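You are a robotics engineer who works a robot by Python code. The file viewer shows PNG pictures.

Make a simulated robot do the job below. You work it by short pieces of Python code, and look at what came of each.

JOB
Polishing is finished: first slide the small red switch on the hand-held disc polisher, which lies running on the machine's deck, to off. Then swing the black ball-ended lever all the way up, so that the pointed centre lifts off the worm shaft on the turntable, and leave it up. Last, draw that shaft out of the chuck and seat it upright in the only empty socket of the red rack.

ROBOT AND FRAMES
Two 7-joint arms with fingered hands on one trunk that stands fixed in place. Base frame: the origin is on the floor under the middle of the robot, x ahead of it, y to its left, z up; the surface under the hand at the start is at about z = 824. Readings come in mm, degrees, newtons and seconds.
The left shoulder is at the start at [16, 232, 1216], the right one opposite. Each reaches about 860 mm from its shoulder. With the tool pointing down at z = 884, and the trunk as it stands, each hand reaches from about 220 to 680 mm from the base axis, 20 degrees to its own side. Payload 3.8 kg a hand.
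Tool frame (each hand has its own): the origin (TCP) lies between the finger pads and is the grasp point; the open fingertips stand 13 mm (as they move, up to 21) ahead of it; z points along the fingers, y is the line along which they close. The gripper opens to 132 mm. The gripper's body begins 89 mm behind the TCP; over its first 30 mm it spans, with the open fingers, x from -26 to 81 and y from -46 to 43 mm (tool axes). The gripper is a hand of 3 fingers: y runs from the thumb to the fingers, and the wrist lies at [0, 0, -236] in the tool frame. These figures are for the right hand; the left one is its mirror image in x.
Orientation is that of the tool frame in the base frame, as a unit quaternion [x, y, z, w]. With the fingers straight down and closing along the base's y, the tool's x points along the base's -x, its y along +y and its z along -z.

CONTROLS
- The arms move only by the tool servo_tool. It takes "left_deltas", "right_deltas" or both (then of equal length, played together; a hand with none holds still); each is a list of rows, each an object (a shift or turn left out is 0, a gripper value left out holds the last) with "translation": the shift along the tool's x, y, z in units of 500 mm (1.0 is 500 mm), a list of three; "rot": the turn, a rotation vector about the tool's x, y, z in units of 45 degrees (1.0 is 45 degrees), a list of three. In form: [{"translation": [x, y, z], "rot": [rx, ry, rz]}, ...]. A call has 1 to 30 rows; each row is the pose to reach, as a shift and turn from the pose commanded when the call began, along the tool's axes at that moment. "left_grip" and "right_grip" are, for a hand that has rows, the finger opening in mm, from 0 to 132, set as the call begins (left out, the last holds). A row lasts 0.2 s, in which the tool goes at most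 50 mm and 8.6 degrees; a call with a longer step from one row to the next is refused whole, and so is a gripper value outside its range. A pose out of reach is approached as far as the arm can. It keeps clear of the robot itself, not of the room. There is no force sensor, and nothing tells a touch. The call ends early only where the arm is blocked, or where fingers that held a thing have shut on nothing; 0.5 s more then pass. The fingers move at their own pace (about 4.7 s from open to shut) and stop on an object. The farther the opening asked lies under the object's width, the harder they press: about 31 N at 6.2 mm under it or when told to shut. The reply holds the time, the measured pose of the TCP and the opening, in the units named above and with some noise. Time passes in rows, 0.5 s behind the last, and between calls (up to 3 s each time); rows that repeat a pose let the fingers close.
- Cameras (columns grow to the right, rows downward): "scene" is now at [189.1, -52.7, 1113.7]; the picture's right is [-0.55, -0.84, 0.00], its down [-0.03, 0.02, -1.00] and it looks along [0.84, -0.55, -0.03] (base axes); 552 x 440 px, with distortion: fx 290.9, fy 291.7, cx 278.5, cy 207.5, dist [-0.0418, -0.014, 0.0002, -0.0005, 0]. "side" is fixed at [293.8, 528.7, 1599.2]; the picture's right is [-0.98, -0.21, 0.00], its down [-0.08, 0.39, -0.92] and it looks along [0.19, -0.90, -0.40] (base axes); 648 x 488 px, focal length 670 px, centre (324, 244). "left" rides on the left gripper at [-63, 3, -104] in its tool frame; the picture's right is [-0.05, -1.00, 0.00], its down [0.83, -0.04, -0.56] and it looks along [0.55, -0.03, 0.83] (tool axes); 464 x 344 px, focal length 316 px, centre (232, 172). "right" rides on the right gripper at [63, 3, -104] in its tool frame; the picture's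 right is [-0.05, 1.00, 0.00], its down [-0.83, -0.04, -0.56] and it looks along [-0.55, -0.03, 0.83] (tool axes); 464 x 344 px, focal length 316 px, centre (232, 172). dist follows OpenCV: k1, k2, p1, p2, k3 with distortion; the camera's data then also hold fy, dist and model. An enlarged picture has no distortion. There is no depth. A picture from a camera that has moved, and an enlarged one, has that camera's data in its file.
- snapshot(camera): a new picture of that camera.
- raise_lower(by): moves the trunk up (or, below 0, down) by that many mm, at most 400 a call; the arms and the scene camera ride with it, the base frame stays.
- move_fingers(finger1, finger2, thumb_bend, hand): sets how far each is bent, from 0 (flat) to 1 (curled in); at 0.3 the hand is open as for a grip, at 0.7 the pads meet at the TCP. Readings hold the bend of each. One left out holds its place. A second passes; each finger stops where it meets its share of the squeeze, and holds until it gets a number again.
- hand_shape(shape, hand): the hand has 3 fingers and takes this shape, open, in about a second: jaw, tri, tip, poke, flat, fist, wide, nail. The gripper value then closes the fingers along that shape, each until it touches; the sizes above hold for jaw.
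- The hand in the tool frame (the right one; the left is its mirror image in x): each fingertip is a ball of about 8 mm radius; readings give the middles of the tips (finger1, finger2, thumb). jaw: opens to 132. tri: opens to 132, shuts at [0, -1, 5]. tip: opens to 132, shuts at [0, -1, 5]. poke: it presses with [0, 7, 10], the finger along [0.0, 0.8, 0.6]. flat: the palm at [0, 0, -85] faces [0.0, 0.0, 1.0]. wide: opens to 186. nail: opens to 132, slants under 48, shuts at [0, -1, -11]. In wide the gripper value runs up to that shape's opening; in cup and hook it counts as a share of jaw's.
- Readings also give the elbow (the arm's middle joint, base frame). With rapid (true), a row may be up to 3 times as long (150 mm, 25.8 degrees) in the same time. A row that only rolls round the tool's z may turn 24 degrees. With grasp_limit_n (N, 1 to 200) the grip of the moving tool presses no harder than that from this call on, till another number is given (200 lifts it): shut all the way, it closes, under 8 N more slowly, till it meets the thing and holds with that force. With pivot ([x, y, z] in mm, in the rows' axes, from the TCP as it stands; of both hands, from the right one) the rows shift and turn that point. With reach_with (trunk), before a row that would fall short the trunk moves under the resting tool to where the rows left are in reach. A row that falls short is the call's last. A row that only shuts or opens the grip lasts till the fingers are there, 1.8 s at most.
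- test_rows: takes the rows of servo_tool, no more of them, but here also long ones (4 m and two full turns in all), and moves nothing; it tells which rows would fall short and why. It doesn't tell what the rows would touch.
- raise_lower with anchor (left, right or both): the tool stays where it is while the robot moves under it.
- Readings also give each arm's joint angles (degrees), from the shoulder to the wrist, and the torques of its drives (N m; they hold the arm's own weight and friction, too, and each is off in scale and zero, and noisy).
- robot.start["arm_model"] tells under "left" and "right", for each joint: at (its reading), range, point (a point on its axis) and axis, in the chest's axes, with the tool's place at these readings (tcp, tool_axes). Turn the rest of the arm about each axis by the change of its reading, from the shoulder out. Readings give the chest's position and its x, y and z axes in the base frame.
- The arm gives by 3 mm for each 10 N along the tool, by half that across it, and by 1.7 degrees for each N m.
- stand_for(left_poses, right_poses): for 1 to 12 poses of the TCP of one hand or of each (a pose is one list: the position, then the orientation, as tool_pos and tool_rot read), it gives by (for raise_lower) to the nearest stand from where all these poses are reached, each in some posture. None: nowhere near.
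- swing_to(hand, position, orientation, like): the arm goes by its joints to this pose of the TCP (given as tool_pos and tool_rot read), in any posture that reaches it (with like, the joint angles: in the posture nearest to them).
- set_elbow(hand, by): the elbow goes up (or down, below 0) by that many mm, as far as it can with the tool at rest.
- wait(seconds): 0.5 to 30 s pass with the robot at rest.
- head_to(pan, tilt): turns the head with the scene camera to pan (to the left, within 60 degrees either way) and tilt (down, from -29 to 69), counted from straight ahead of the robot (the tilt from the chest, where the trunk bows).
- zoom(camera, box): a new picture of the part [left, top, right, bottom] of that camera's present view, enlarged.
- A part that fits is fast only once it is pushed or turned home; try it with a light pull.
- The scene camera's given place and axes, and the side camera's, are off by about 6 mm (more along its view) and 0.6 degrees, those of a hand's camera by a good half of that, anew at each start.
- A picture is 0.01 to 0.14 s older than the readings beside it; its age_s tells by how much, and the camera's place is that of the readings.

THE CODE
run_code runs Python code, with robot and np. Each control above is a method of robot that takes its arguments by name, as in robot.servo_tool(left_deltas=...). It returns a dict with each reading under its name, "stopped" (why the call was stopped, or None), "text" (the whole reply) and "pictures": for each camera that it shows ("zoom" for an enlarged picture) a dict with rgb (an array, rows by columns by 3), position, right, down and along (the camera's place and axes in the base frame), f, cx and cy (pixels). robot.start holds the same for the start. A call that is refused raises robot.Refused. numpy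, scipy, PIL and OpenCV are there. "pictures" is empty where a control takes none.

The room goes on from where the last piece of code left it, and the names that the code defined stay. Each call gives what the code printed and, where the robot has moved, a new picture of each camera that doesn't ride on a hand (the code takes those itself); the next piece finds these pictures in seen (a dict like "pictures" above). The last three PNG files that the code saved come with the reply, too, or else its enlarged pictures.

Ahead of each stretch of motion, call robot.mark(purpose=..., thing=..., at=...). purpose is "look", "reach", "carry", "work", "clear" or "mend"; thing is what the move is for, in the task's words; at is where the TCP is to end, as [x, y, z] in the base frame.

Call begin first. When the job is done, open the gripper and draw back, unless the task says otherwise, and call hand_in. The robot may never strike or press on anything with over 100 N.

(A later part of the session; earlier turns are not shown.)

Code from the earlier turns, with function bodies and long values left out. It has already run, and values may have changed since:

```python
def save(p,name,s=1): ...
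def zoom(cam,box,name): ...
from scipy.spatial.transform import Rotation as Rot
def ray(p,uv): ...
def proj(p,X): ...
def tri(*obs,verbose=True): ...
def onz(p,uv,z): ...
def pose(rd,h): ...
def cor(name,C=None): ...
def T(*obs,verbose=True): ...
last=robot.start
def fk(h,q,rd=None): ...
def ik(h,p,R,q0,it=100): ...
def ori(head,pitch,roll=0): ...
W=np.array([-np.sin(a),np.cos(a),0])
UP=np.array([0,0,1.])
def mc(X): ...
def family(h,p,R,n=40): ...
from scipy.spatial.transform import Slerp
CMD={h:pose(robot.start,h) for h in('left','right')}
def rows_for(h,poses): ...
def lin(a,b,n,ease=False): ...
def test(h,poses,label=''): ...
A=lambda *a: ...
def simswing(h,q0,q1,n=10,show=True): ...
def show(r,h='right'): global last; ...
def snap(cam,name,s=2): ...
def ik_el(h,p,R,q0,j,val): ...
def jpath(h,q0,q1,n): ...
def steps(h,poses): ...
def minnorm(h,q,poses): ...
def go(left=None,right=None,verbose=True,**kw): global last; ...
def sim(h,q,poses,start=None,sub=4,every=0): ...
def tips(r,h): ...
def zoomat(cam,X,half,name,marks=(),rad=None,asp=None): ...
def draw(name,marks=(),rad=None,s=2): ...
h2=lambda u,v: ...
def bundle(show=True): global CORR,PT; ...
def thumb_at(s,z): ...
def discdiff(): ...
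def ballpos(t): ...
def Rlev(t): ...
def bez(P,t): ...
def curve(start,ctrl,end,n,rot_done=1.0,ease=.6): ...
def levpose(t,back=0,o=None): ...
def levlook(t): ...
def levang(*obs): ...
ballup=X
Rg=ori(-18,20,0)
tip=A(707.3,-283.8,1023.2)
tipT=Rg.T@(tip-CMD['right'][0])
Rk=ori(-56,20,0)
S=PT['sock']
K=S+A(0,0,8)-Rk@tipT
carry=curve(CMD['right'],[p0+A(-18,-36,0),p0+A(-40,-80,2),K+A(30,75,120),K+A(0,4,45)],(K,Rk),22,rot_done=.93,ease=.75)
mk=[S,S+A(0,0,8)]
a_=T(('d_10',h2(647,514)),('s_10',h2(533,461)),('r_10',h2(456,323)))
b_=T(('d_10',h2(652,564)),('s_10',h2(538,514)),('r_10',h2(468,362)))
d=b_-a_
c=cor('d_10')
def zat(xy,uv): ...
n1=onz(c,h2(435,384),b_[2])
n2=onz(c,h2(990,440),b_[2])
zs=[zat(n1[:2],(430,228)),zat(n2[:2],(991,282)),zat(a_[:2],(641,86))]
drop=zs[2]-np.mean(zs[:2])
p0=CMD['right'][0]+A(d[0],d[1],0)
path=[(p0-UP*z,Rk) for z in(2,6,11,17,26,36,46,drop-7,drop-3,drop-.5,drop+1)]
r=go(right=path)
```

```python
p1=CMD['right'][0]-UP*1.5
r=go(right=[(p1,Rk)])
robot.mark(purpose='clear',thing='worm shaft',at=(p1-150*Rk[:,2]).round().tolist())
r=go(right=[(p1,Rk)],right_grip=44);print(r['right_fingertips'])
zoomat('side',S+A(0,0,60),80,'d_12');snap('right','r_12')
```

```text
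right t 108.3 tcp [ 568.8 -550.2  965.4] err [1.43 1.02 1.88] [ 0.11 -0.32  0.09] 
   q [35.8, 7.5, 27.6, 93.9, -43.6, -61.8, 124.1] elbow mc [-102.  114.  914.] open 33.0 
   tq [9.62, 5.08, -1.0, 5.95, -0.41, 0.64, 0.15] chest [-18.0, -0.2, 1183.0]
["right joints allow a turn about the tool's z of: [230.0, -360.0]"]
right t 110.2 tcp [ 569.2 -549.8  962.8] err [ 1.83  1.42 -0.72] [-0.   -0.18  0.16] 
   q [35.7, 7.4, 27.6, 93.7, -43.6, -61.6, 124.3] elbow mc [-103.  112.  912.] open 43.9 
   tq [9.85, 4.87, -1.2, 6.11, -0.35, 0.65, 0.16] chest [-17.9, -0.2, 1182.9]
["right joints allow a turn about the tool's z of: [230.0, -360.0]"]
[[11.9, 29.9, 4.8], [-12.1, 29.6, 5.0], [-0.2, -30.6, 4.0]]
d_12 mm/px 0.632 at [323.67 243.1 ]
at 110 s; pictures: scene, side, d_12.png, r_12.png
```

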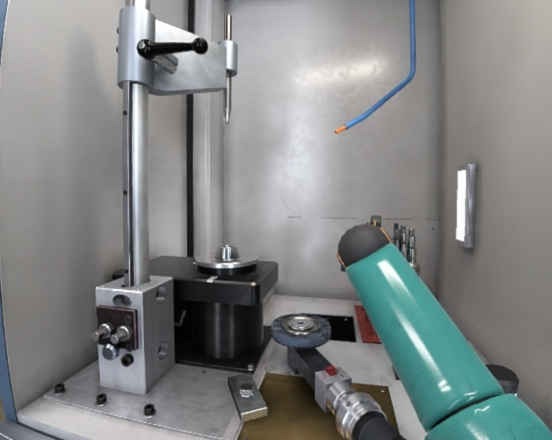

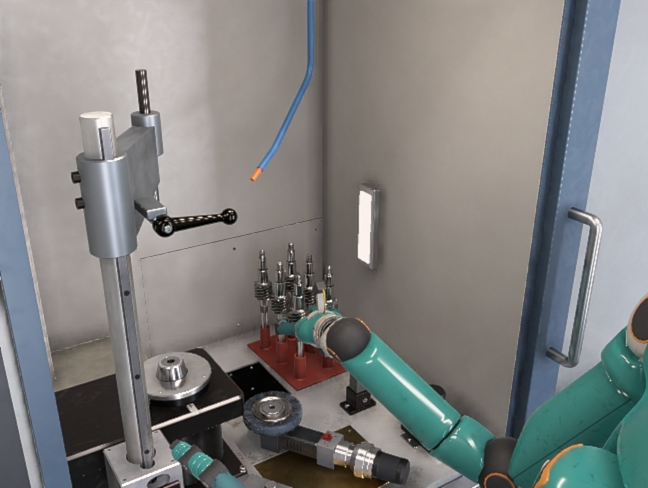

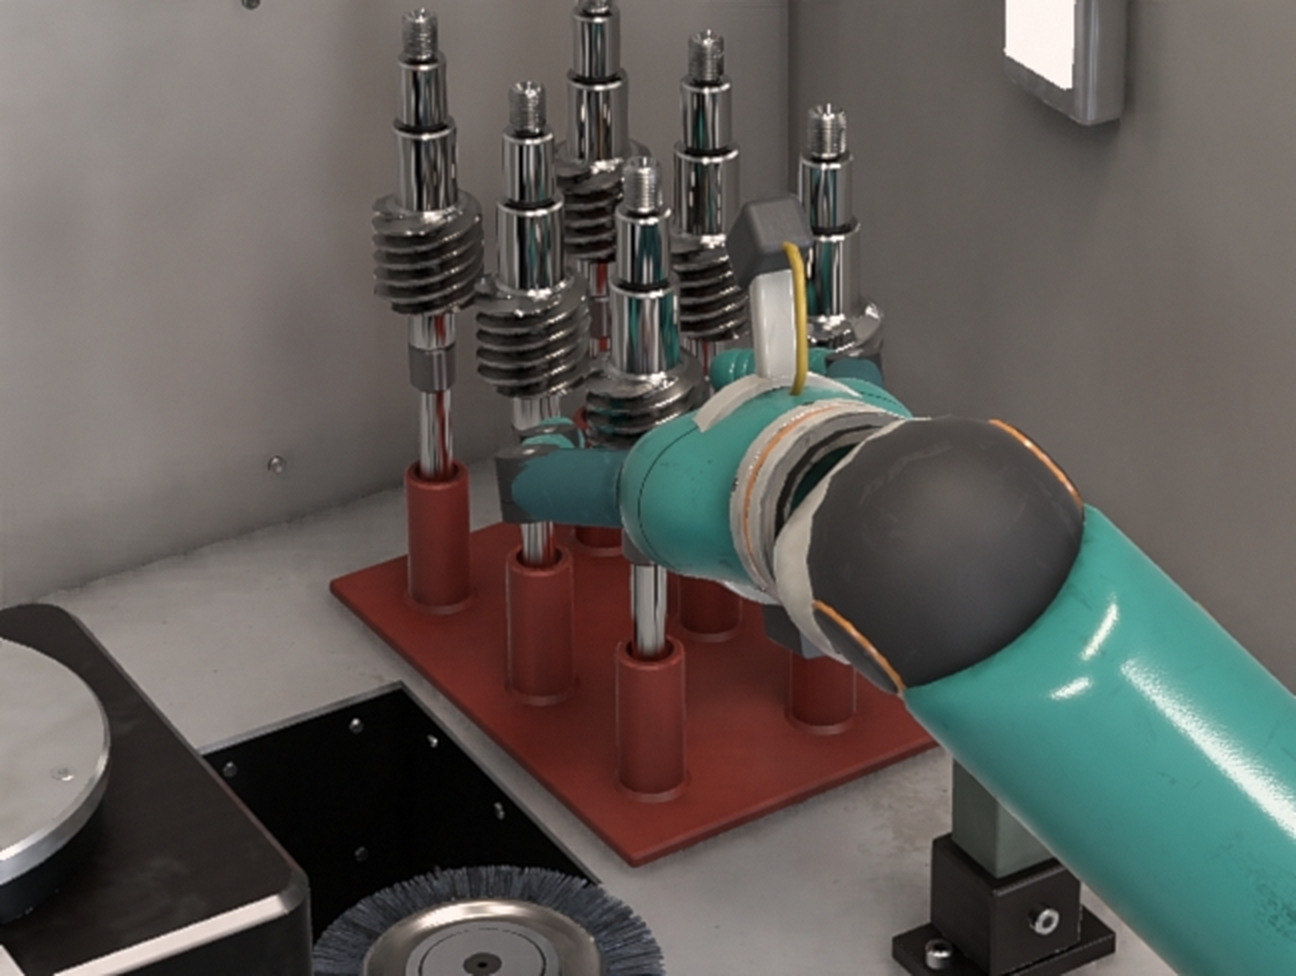

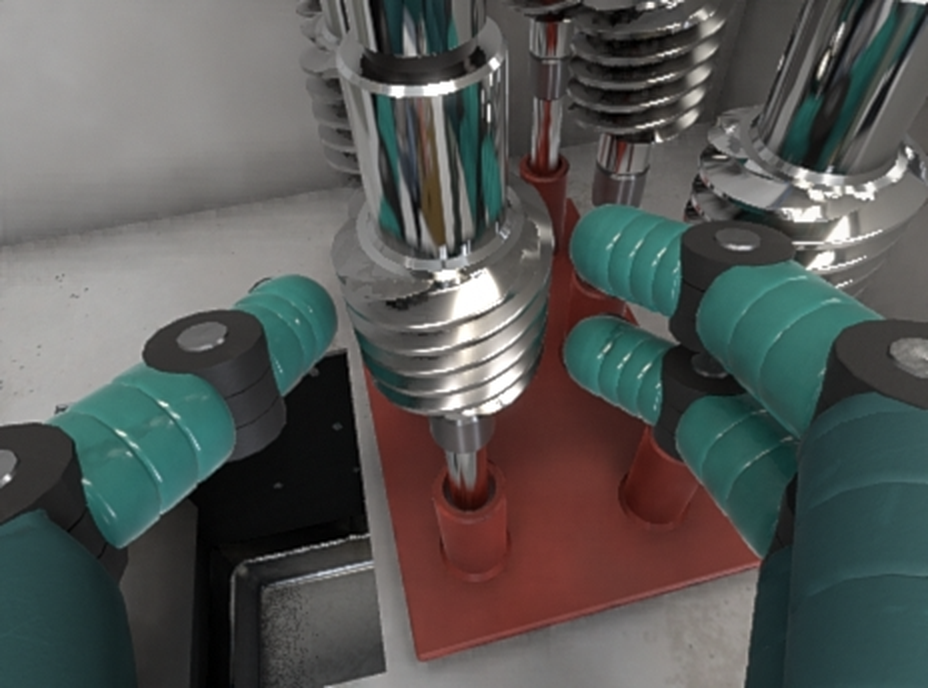

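```python
p0=CMD['right'][0];endR=(A(485,-415,1060),ori(-48,18,0))
path=curve(CMD['right'],[p0-90*Rk[:,2]],(endR[0],Rk),11,ease=.8)
s_=Slerp([0,1],Rot.from_matrix([Rk,endR[1]]));path=[(p,s_(max(0,(i-3)/7)).as_matrix()) for i,(p,R) in enumerate(path)]
Q=sim('right',last['right_joint angles'],path,every=3)
assert min(mc(fk('right',q)[2][3])[1] for q in Q)>80
robot.mark(purpose='clear',thing='worm shaft',at=endR[0].tolist())
r=go(right=path)
zoomat('side',S+A(0,0,75),85,'d_13');zoomat('side',PT['nub']+A(50,0,0),50,'d_14');zoomat('scene',PT['hub']-60*W+A(0,0,-35),85,'s_13',[ballup,A(707.2,-283,1250.5)])
discdiff()
```

```text
3 [ 34.   4.  26. 101. -45. -66. 122.] 0.0 tcp [ 549. -523.  977.] elbow [ 181. -257.  906.] mc [-120.  117.] wrist [ 425. -339. 1058.] [109. 232.]
6 [ 32.  -1.  21. 114. -47. -73. 116.] 0.1 tcp [ 518. -473. 1009.] elbow [ 165. -230.  897.] mc [-151.  125.] wrist [ 386. -294. 1088.] [ 50. 236.]
9 [ 31.  -4.  16. 124. -48. -79. 109.] 0.0 tcp [ 493. -429. 1046.] elbow [ 160. -209.  895.] mc [-170.  136.] wrist [ 349. -257. 1122.] [ -2. 237.]
11 [ 31.  -5.  14. 128. -47. -80. 106.] 0.0 tcp [ 485. -415. 1060.] elbow [ 159. -204.  895.] mc [-174.  138.] wrist [ 335. -248. 1133.] [-19. 232.]
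right t 112.8 tcp [ 485.3 -413.6 1058.9] err [ 0.3  1.4 -1.1] [0.12 0.19 0.2 ] 
   q [31.1, -4.8, 14.0, 128.1, -46.6, -80.8, 106.2] elbow mc [-173.  139.  896.] open 43.9 
   tq [8.51, 1.77, -1.28, 4.87, -0.14, 0.63, 0.08] chest [-17.8, -0.2, 1182.8]
["right joints allow a turn about the tool's z of: [30.0, -360.0]"]
d_13 mm/px 0.667 at [324.97 243.71]
d_14 mm/px 0.336 at [324.44 244.32]
s_13 mm/px 0.537 at [288.31 193.03]
d_disc mm/px 0.289 at [322.75 245.34]
d_disc mm/px 0.289 at [322.75 245.34]
disc diff 0.35416536199856286 background 0.34970960091811826
at 113 s; pictures: scene, side, d_13.png, d_14.png, s_13.png
```

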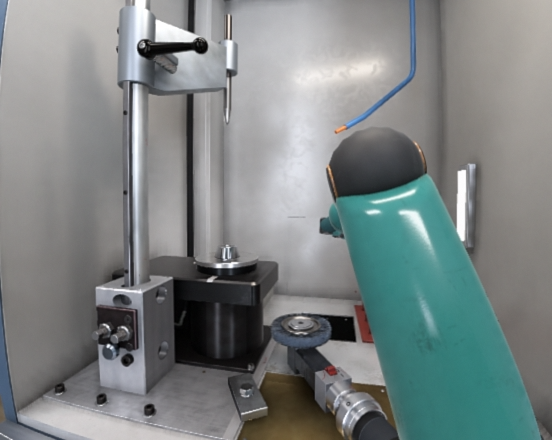

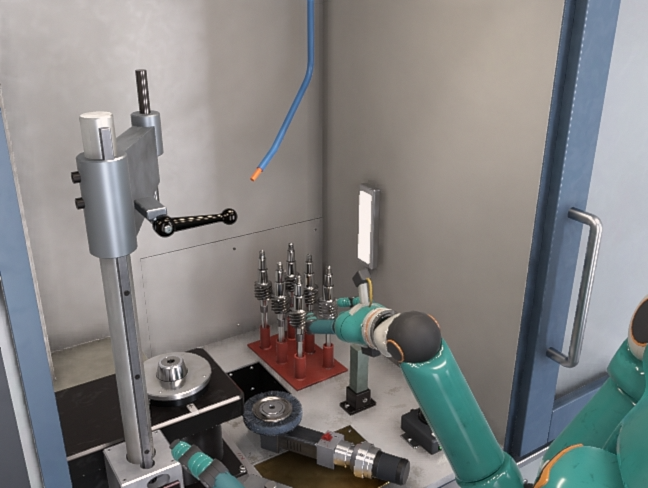

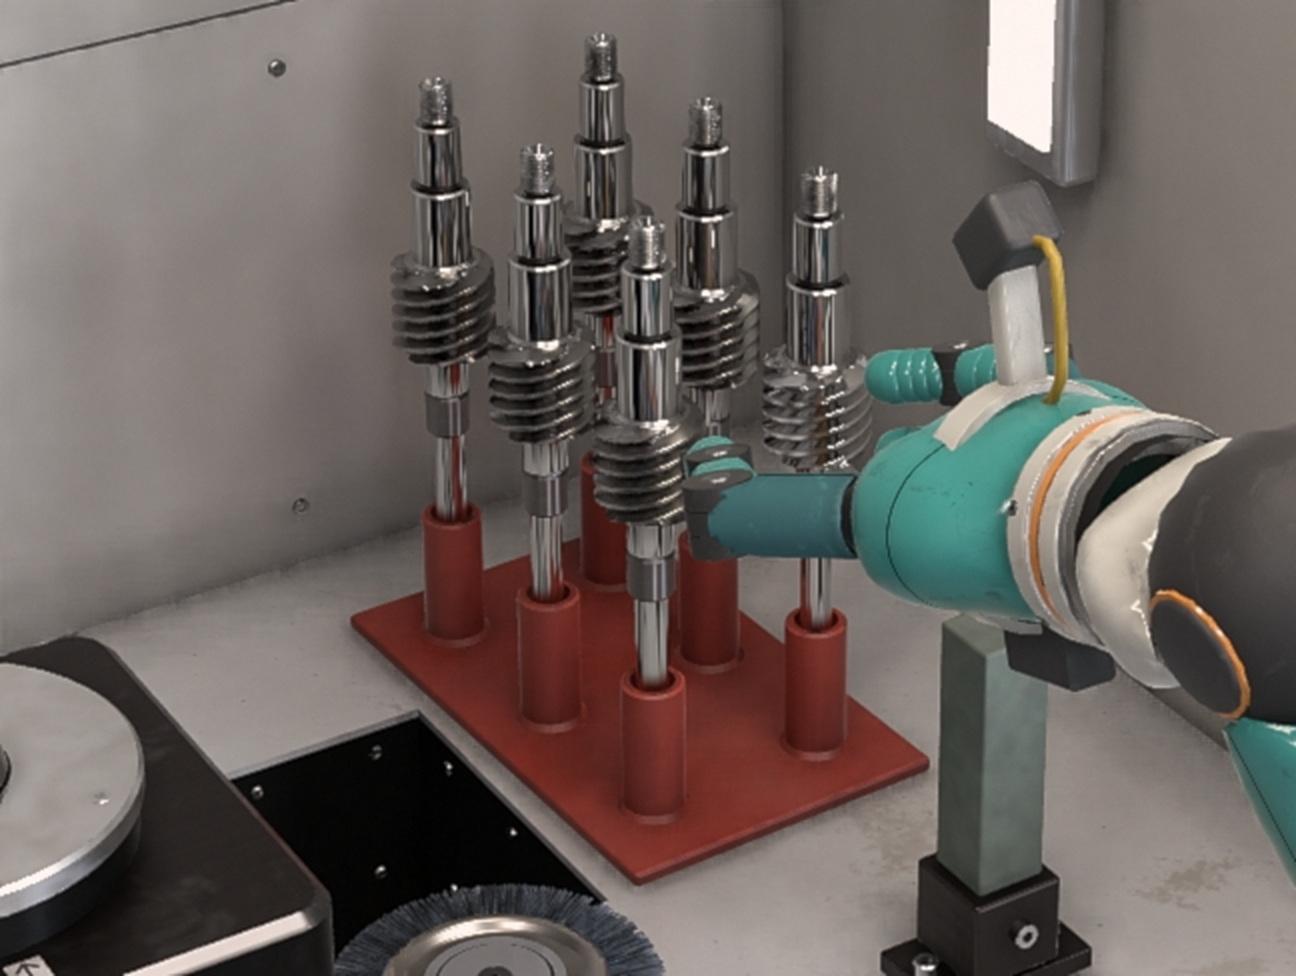

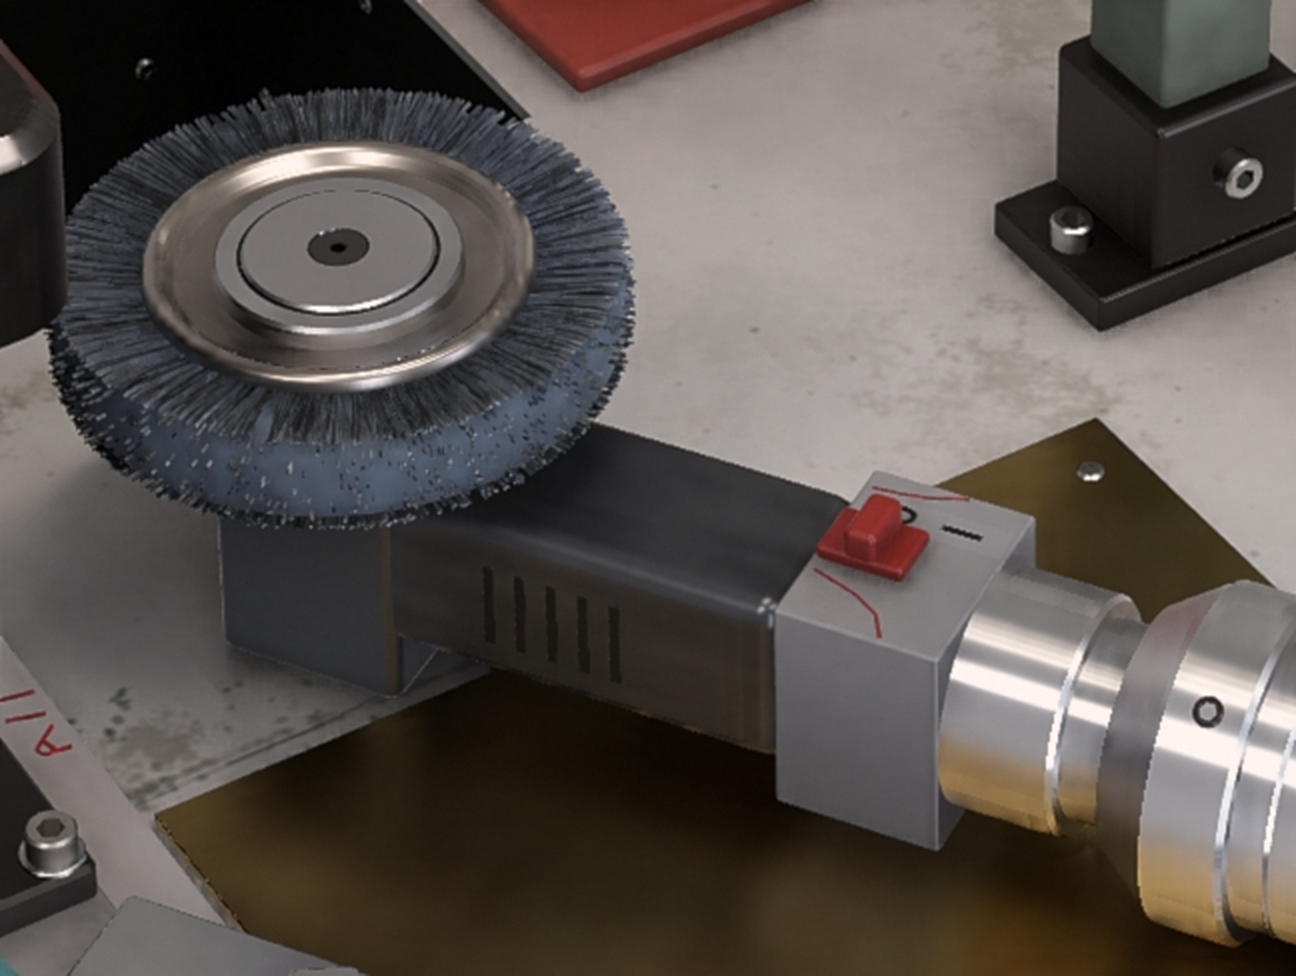

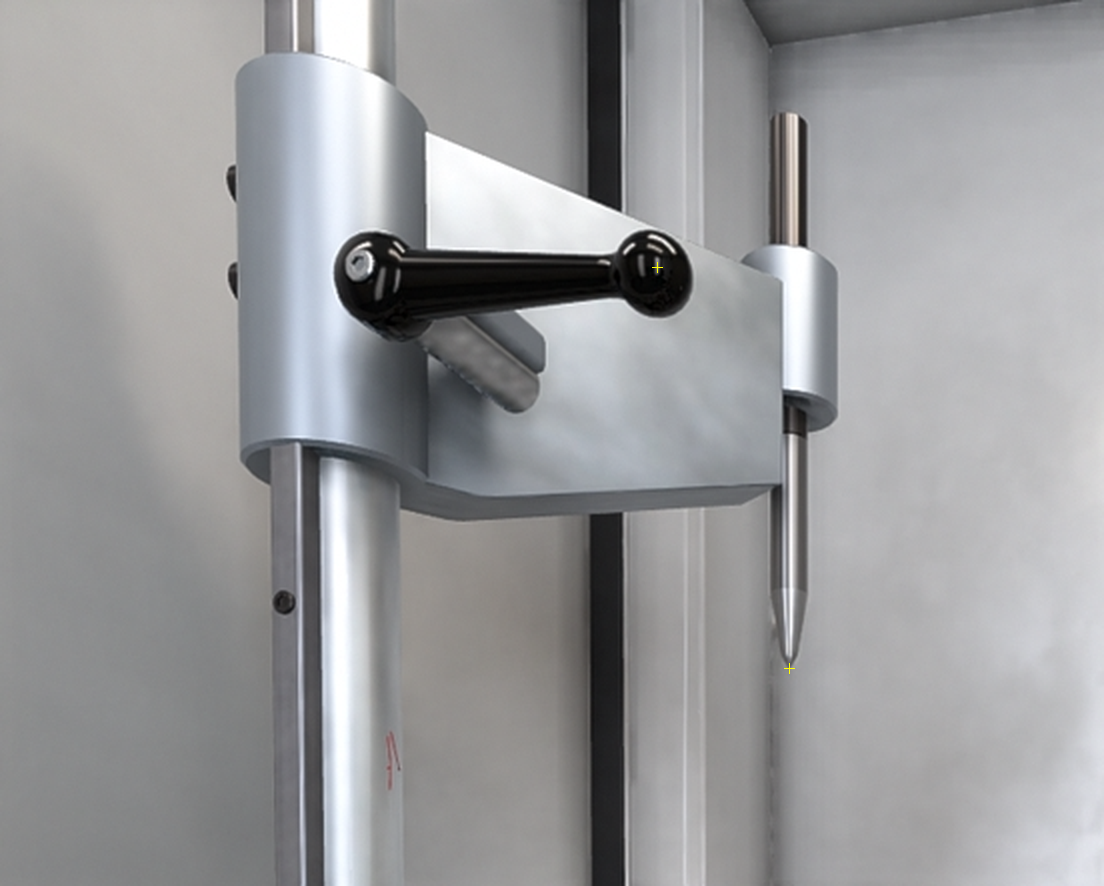

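Request:
hand_in()

```text
Handed in.
```

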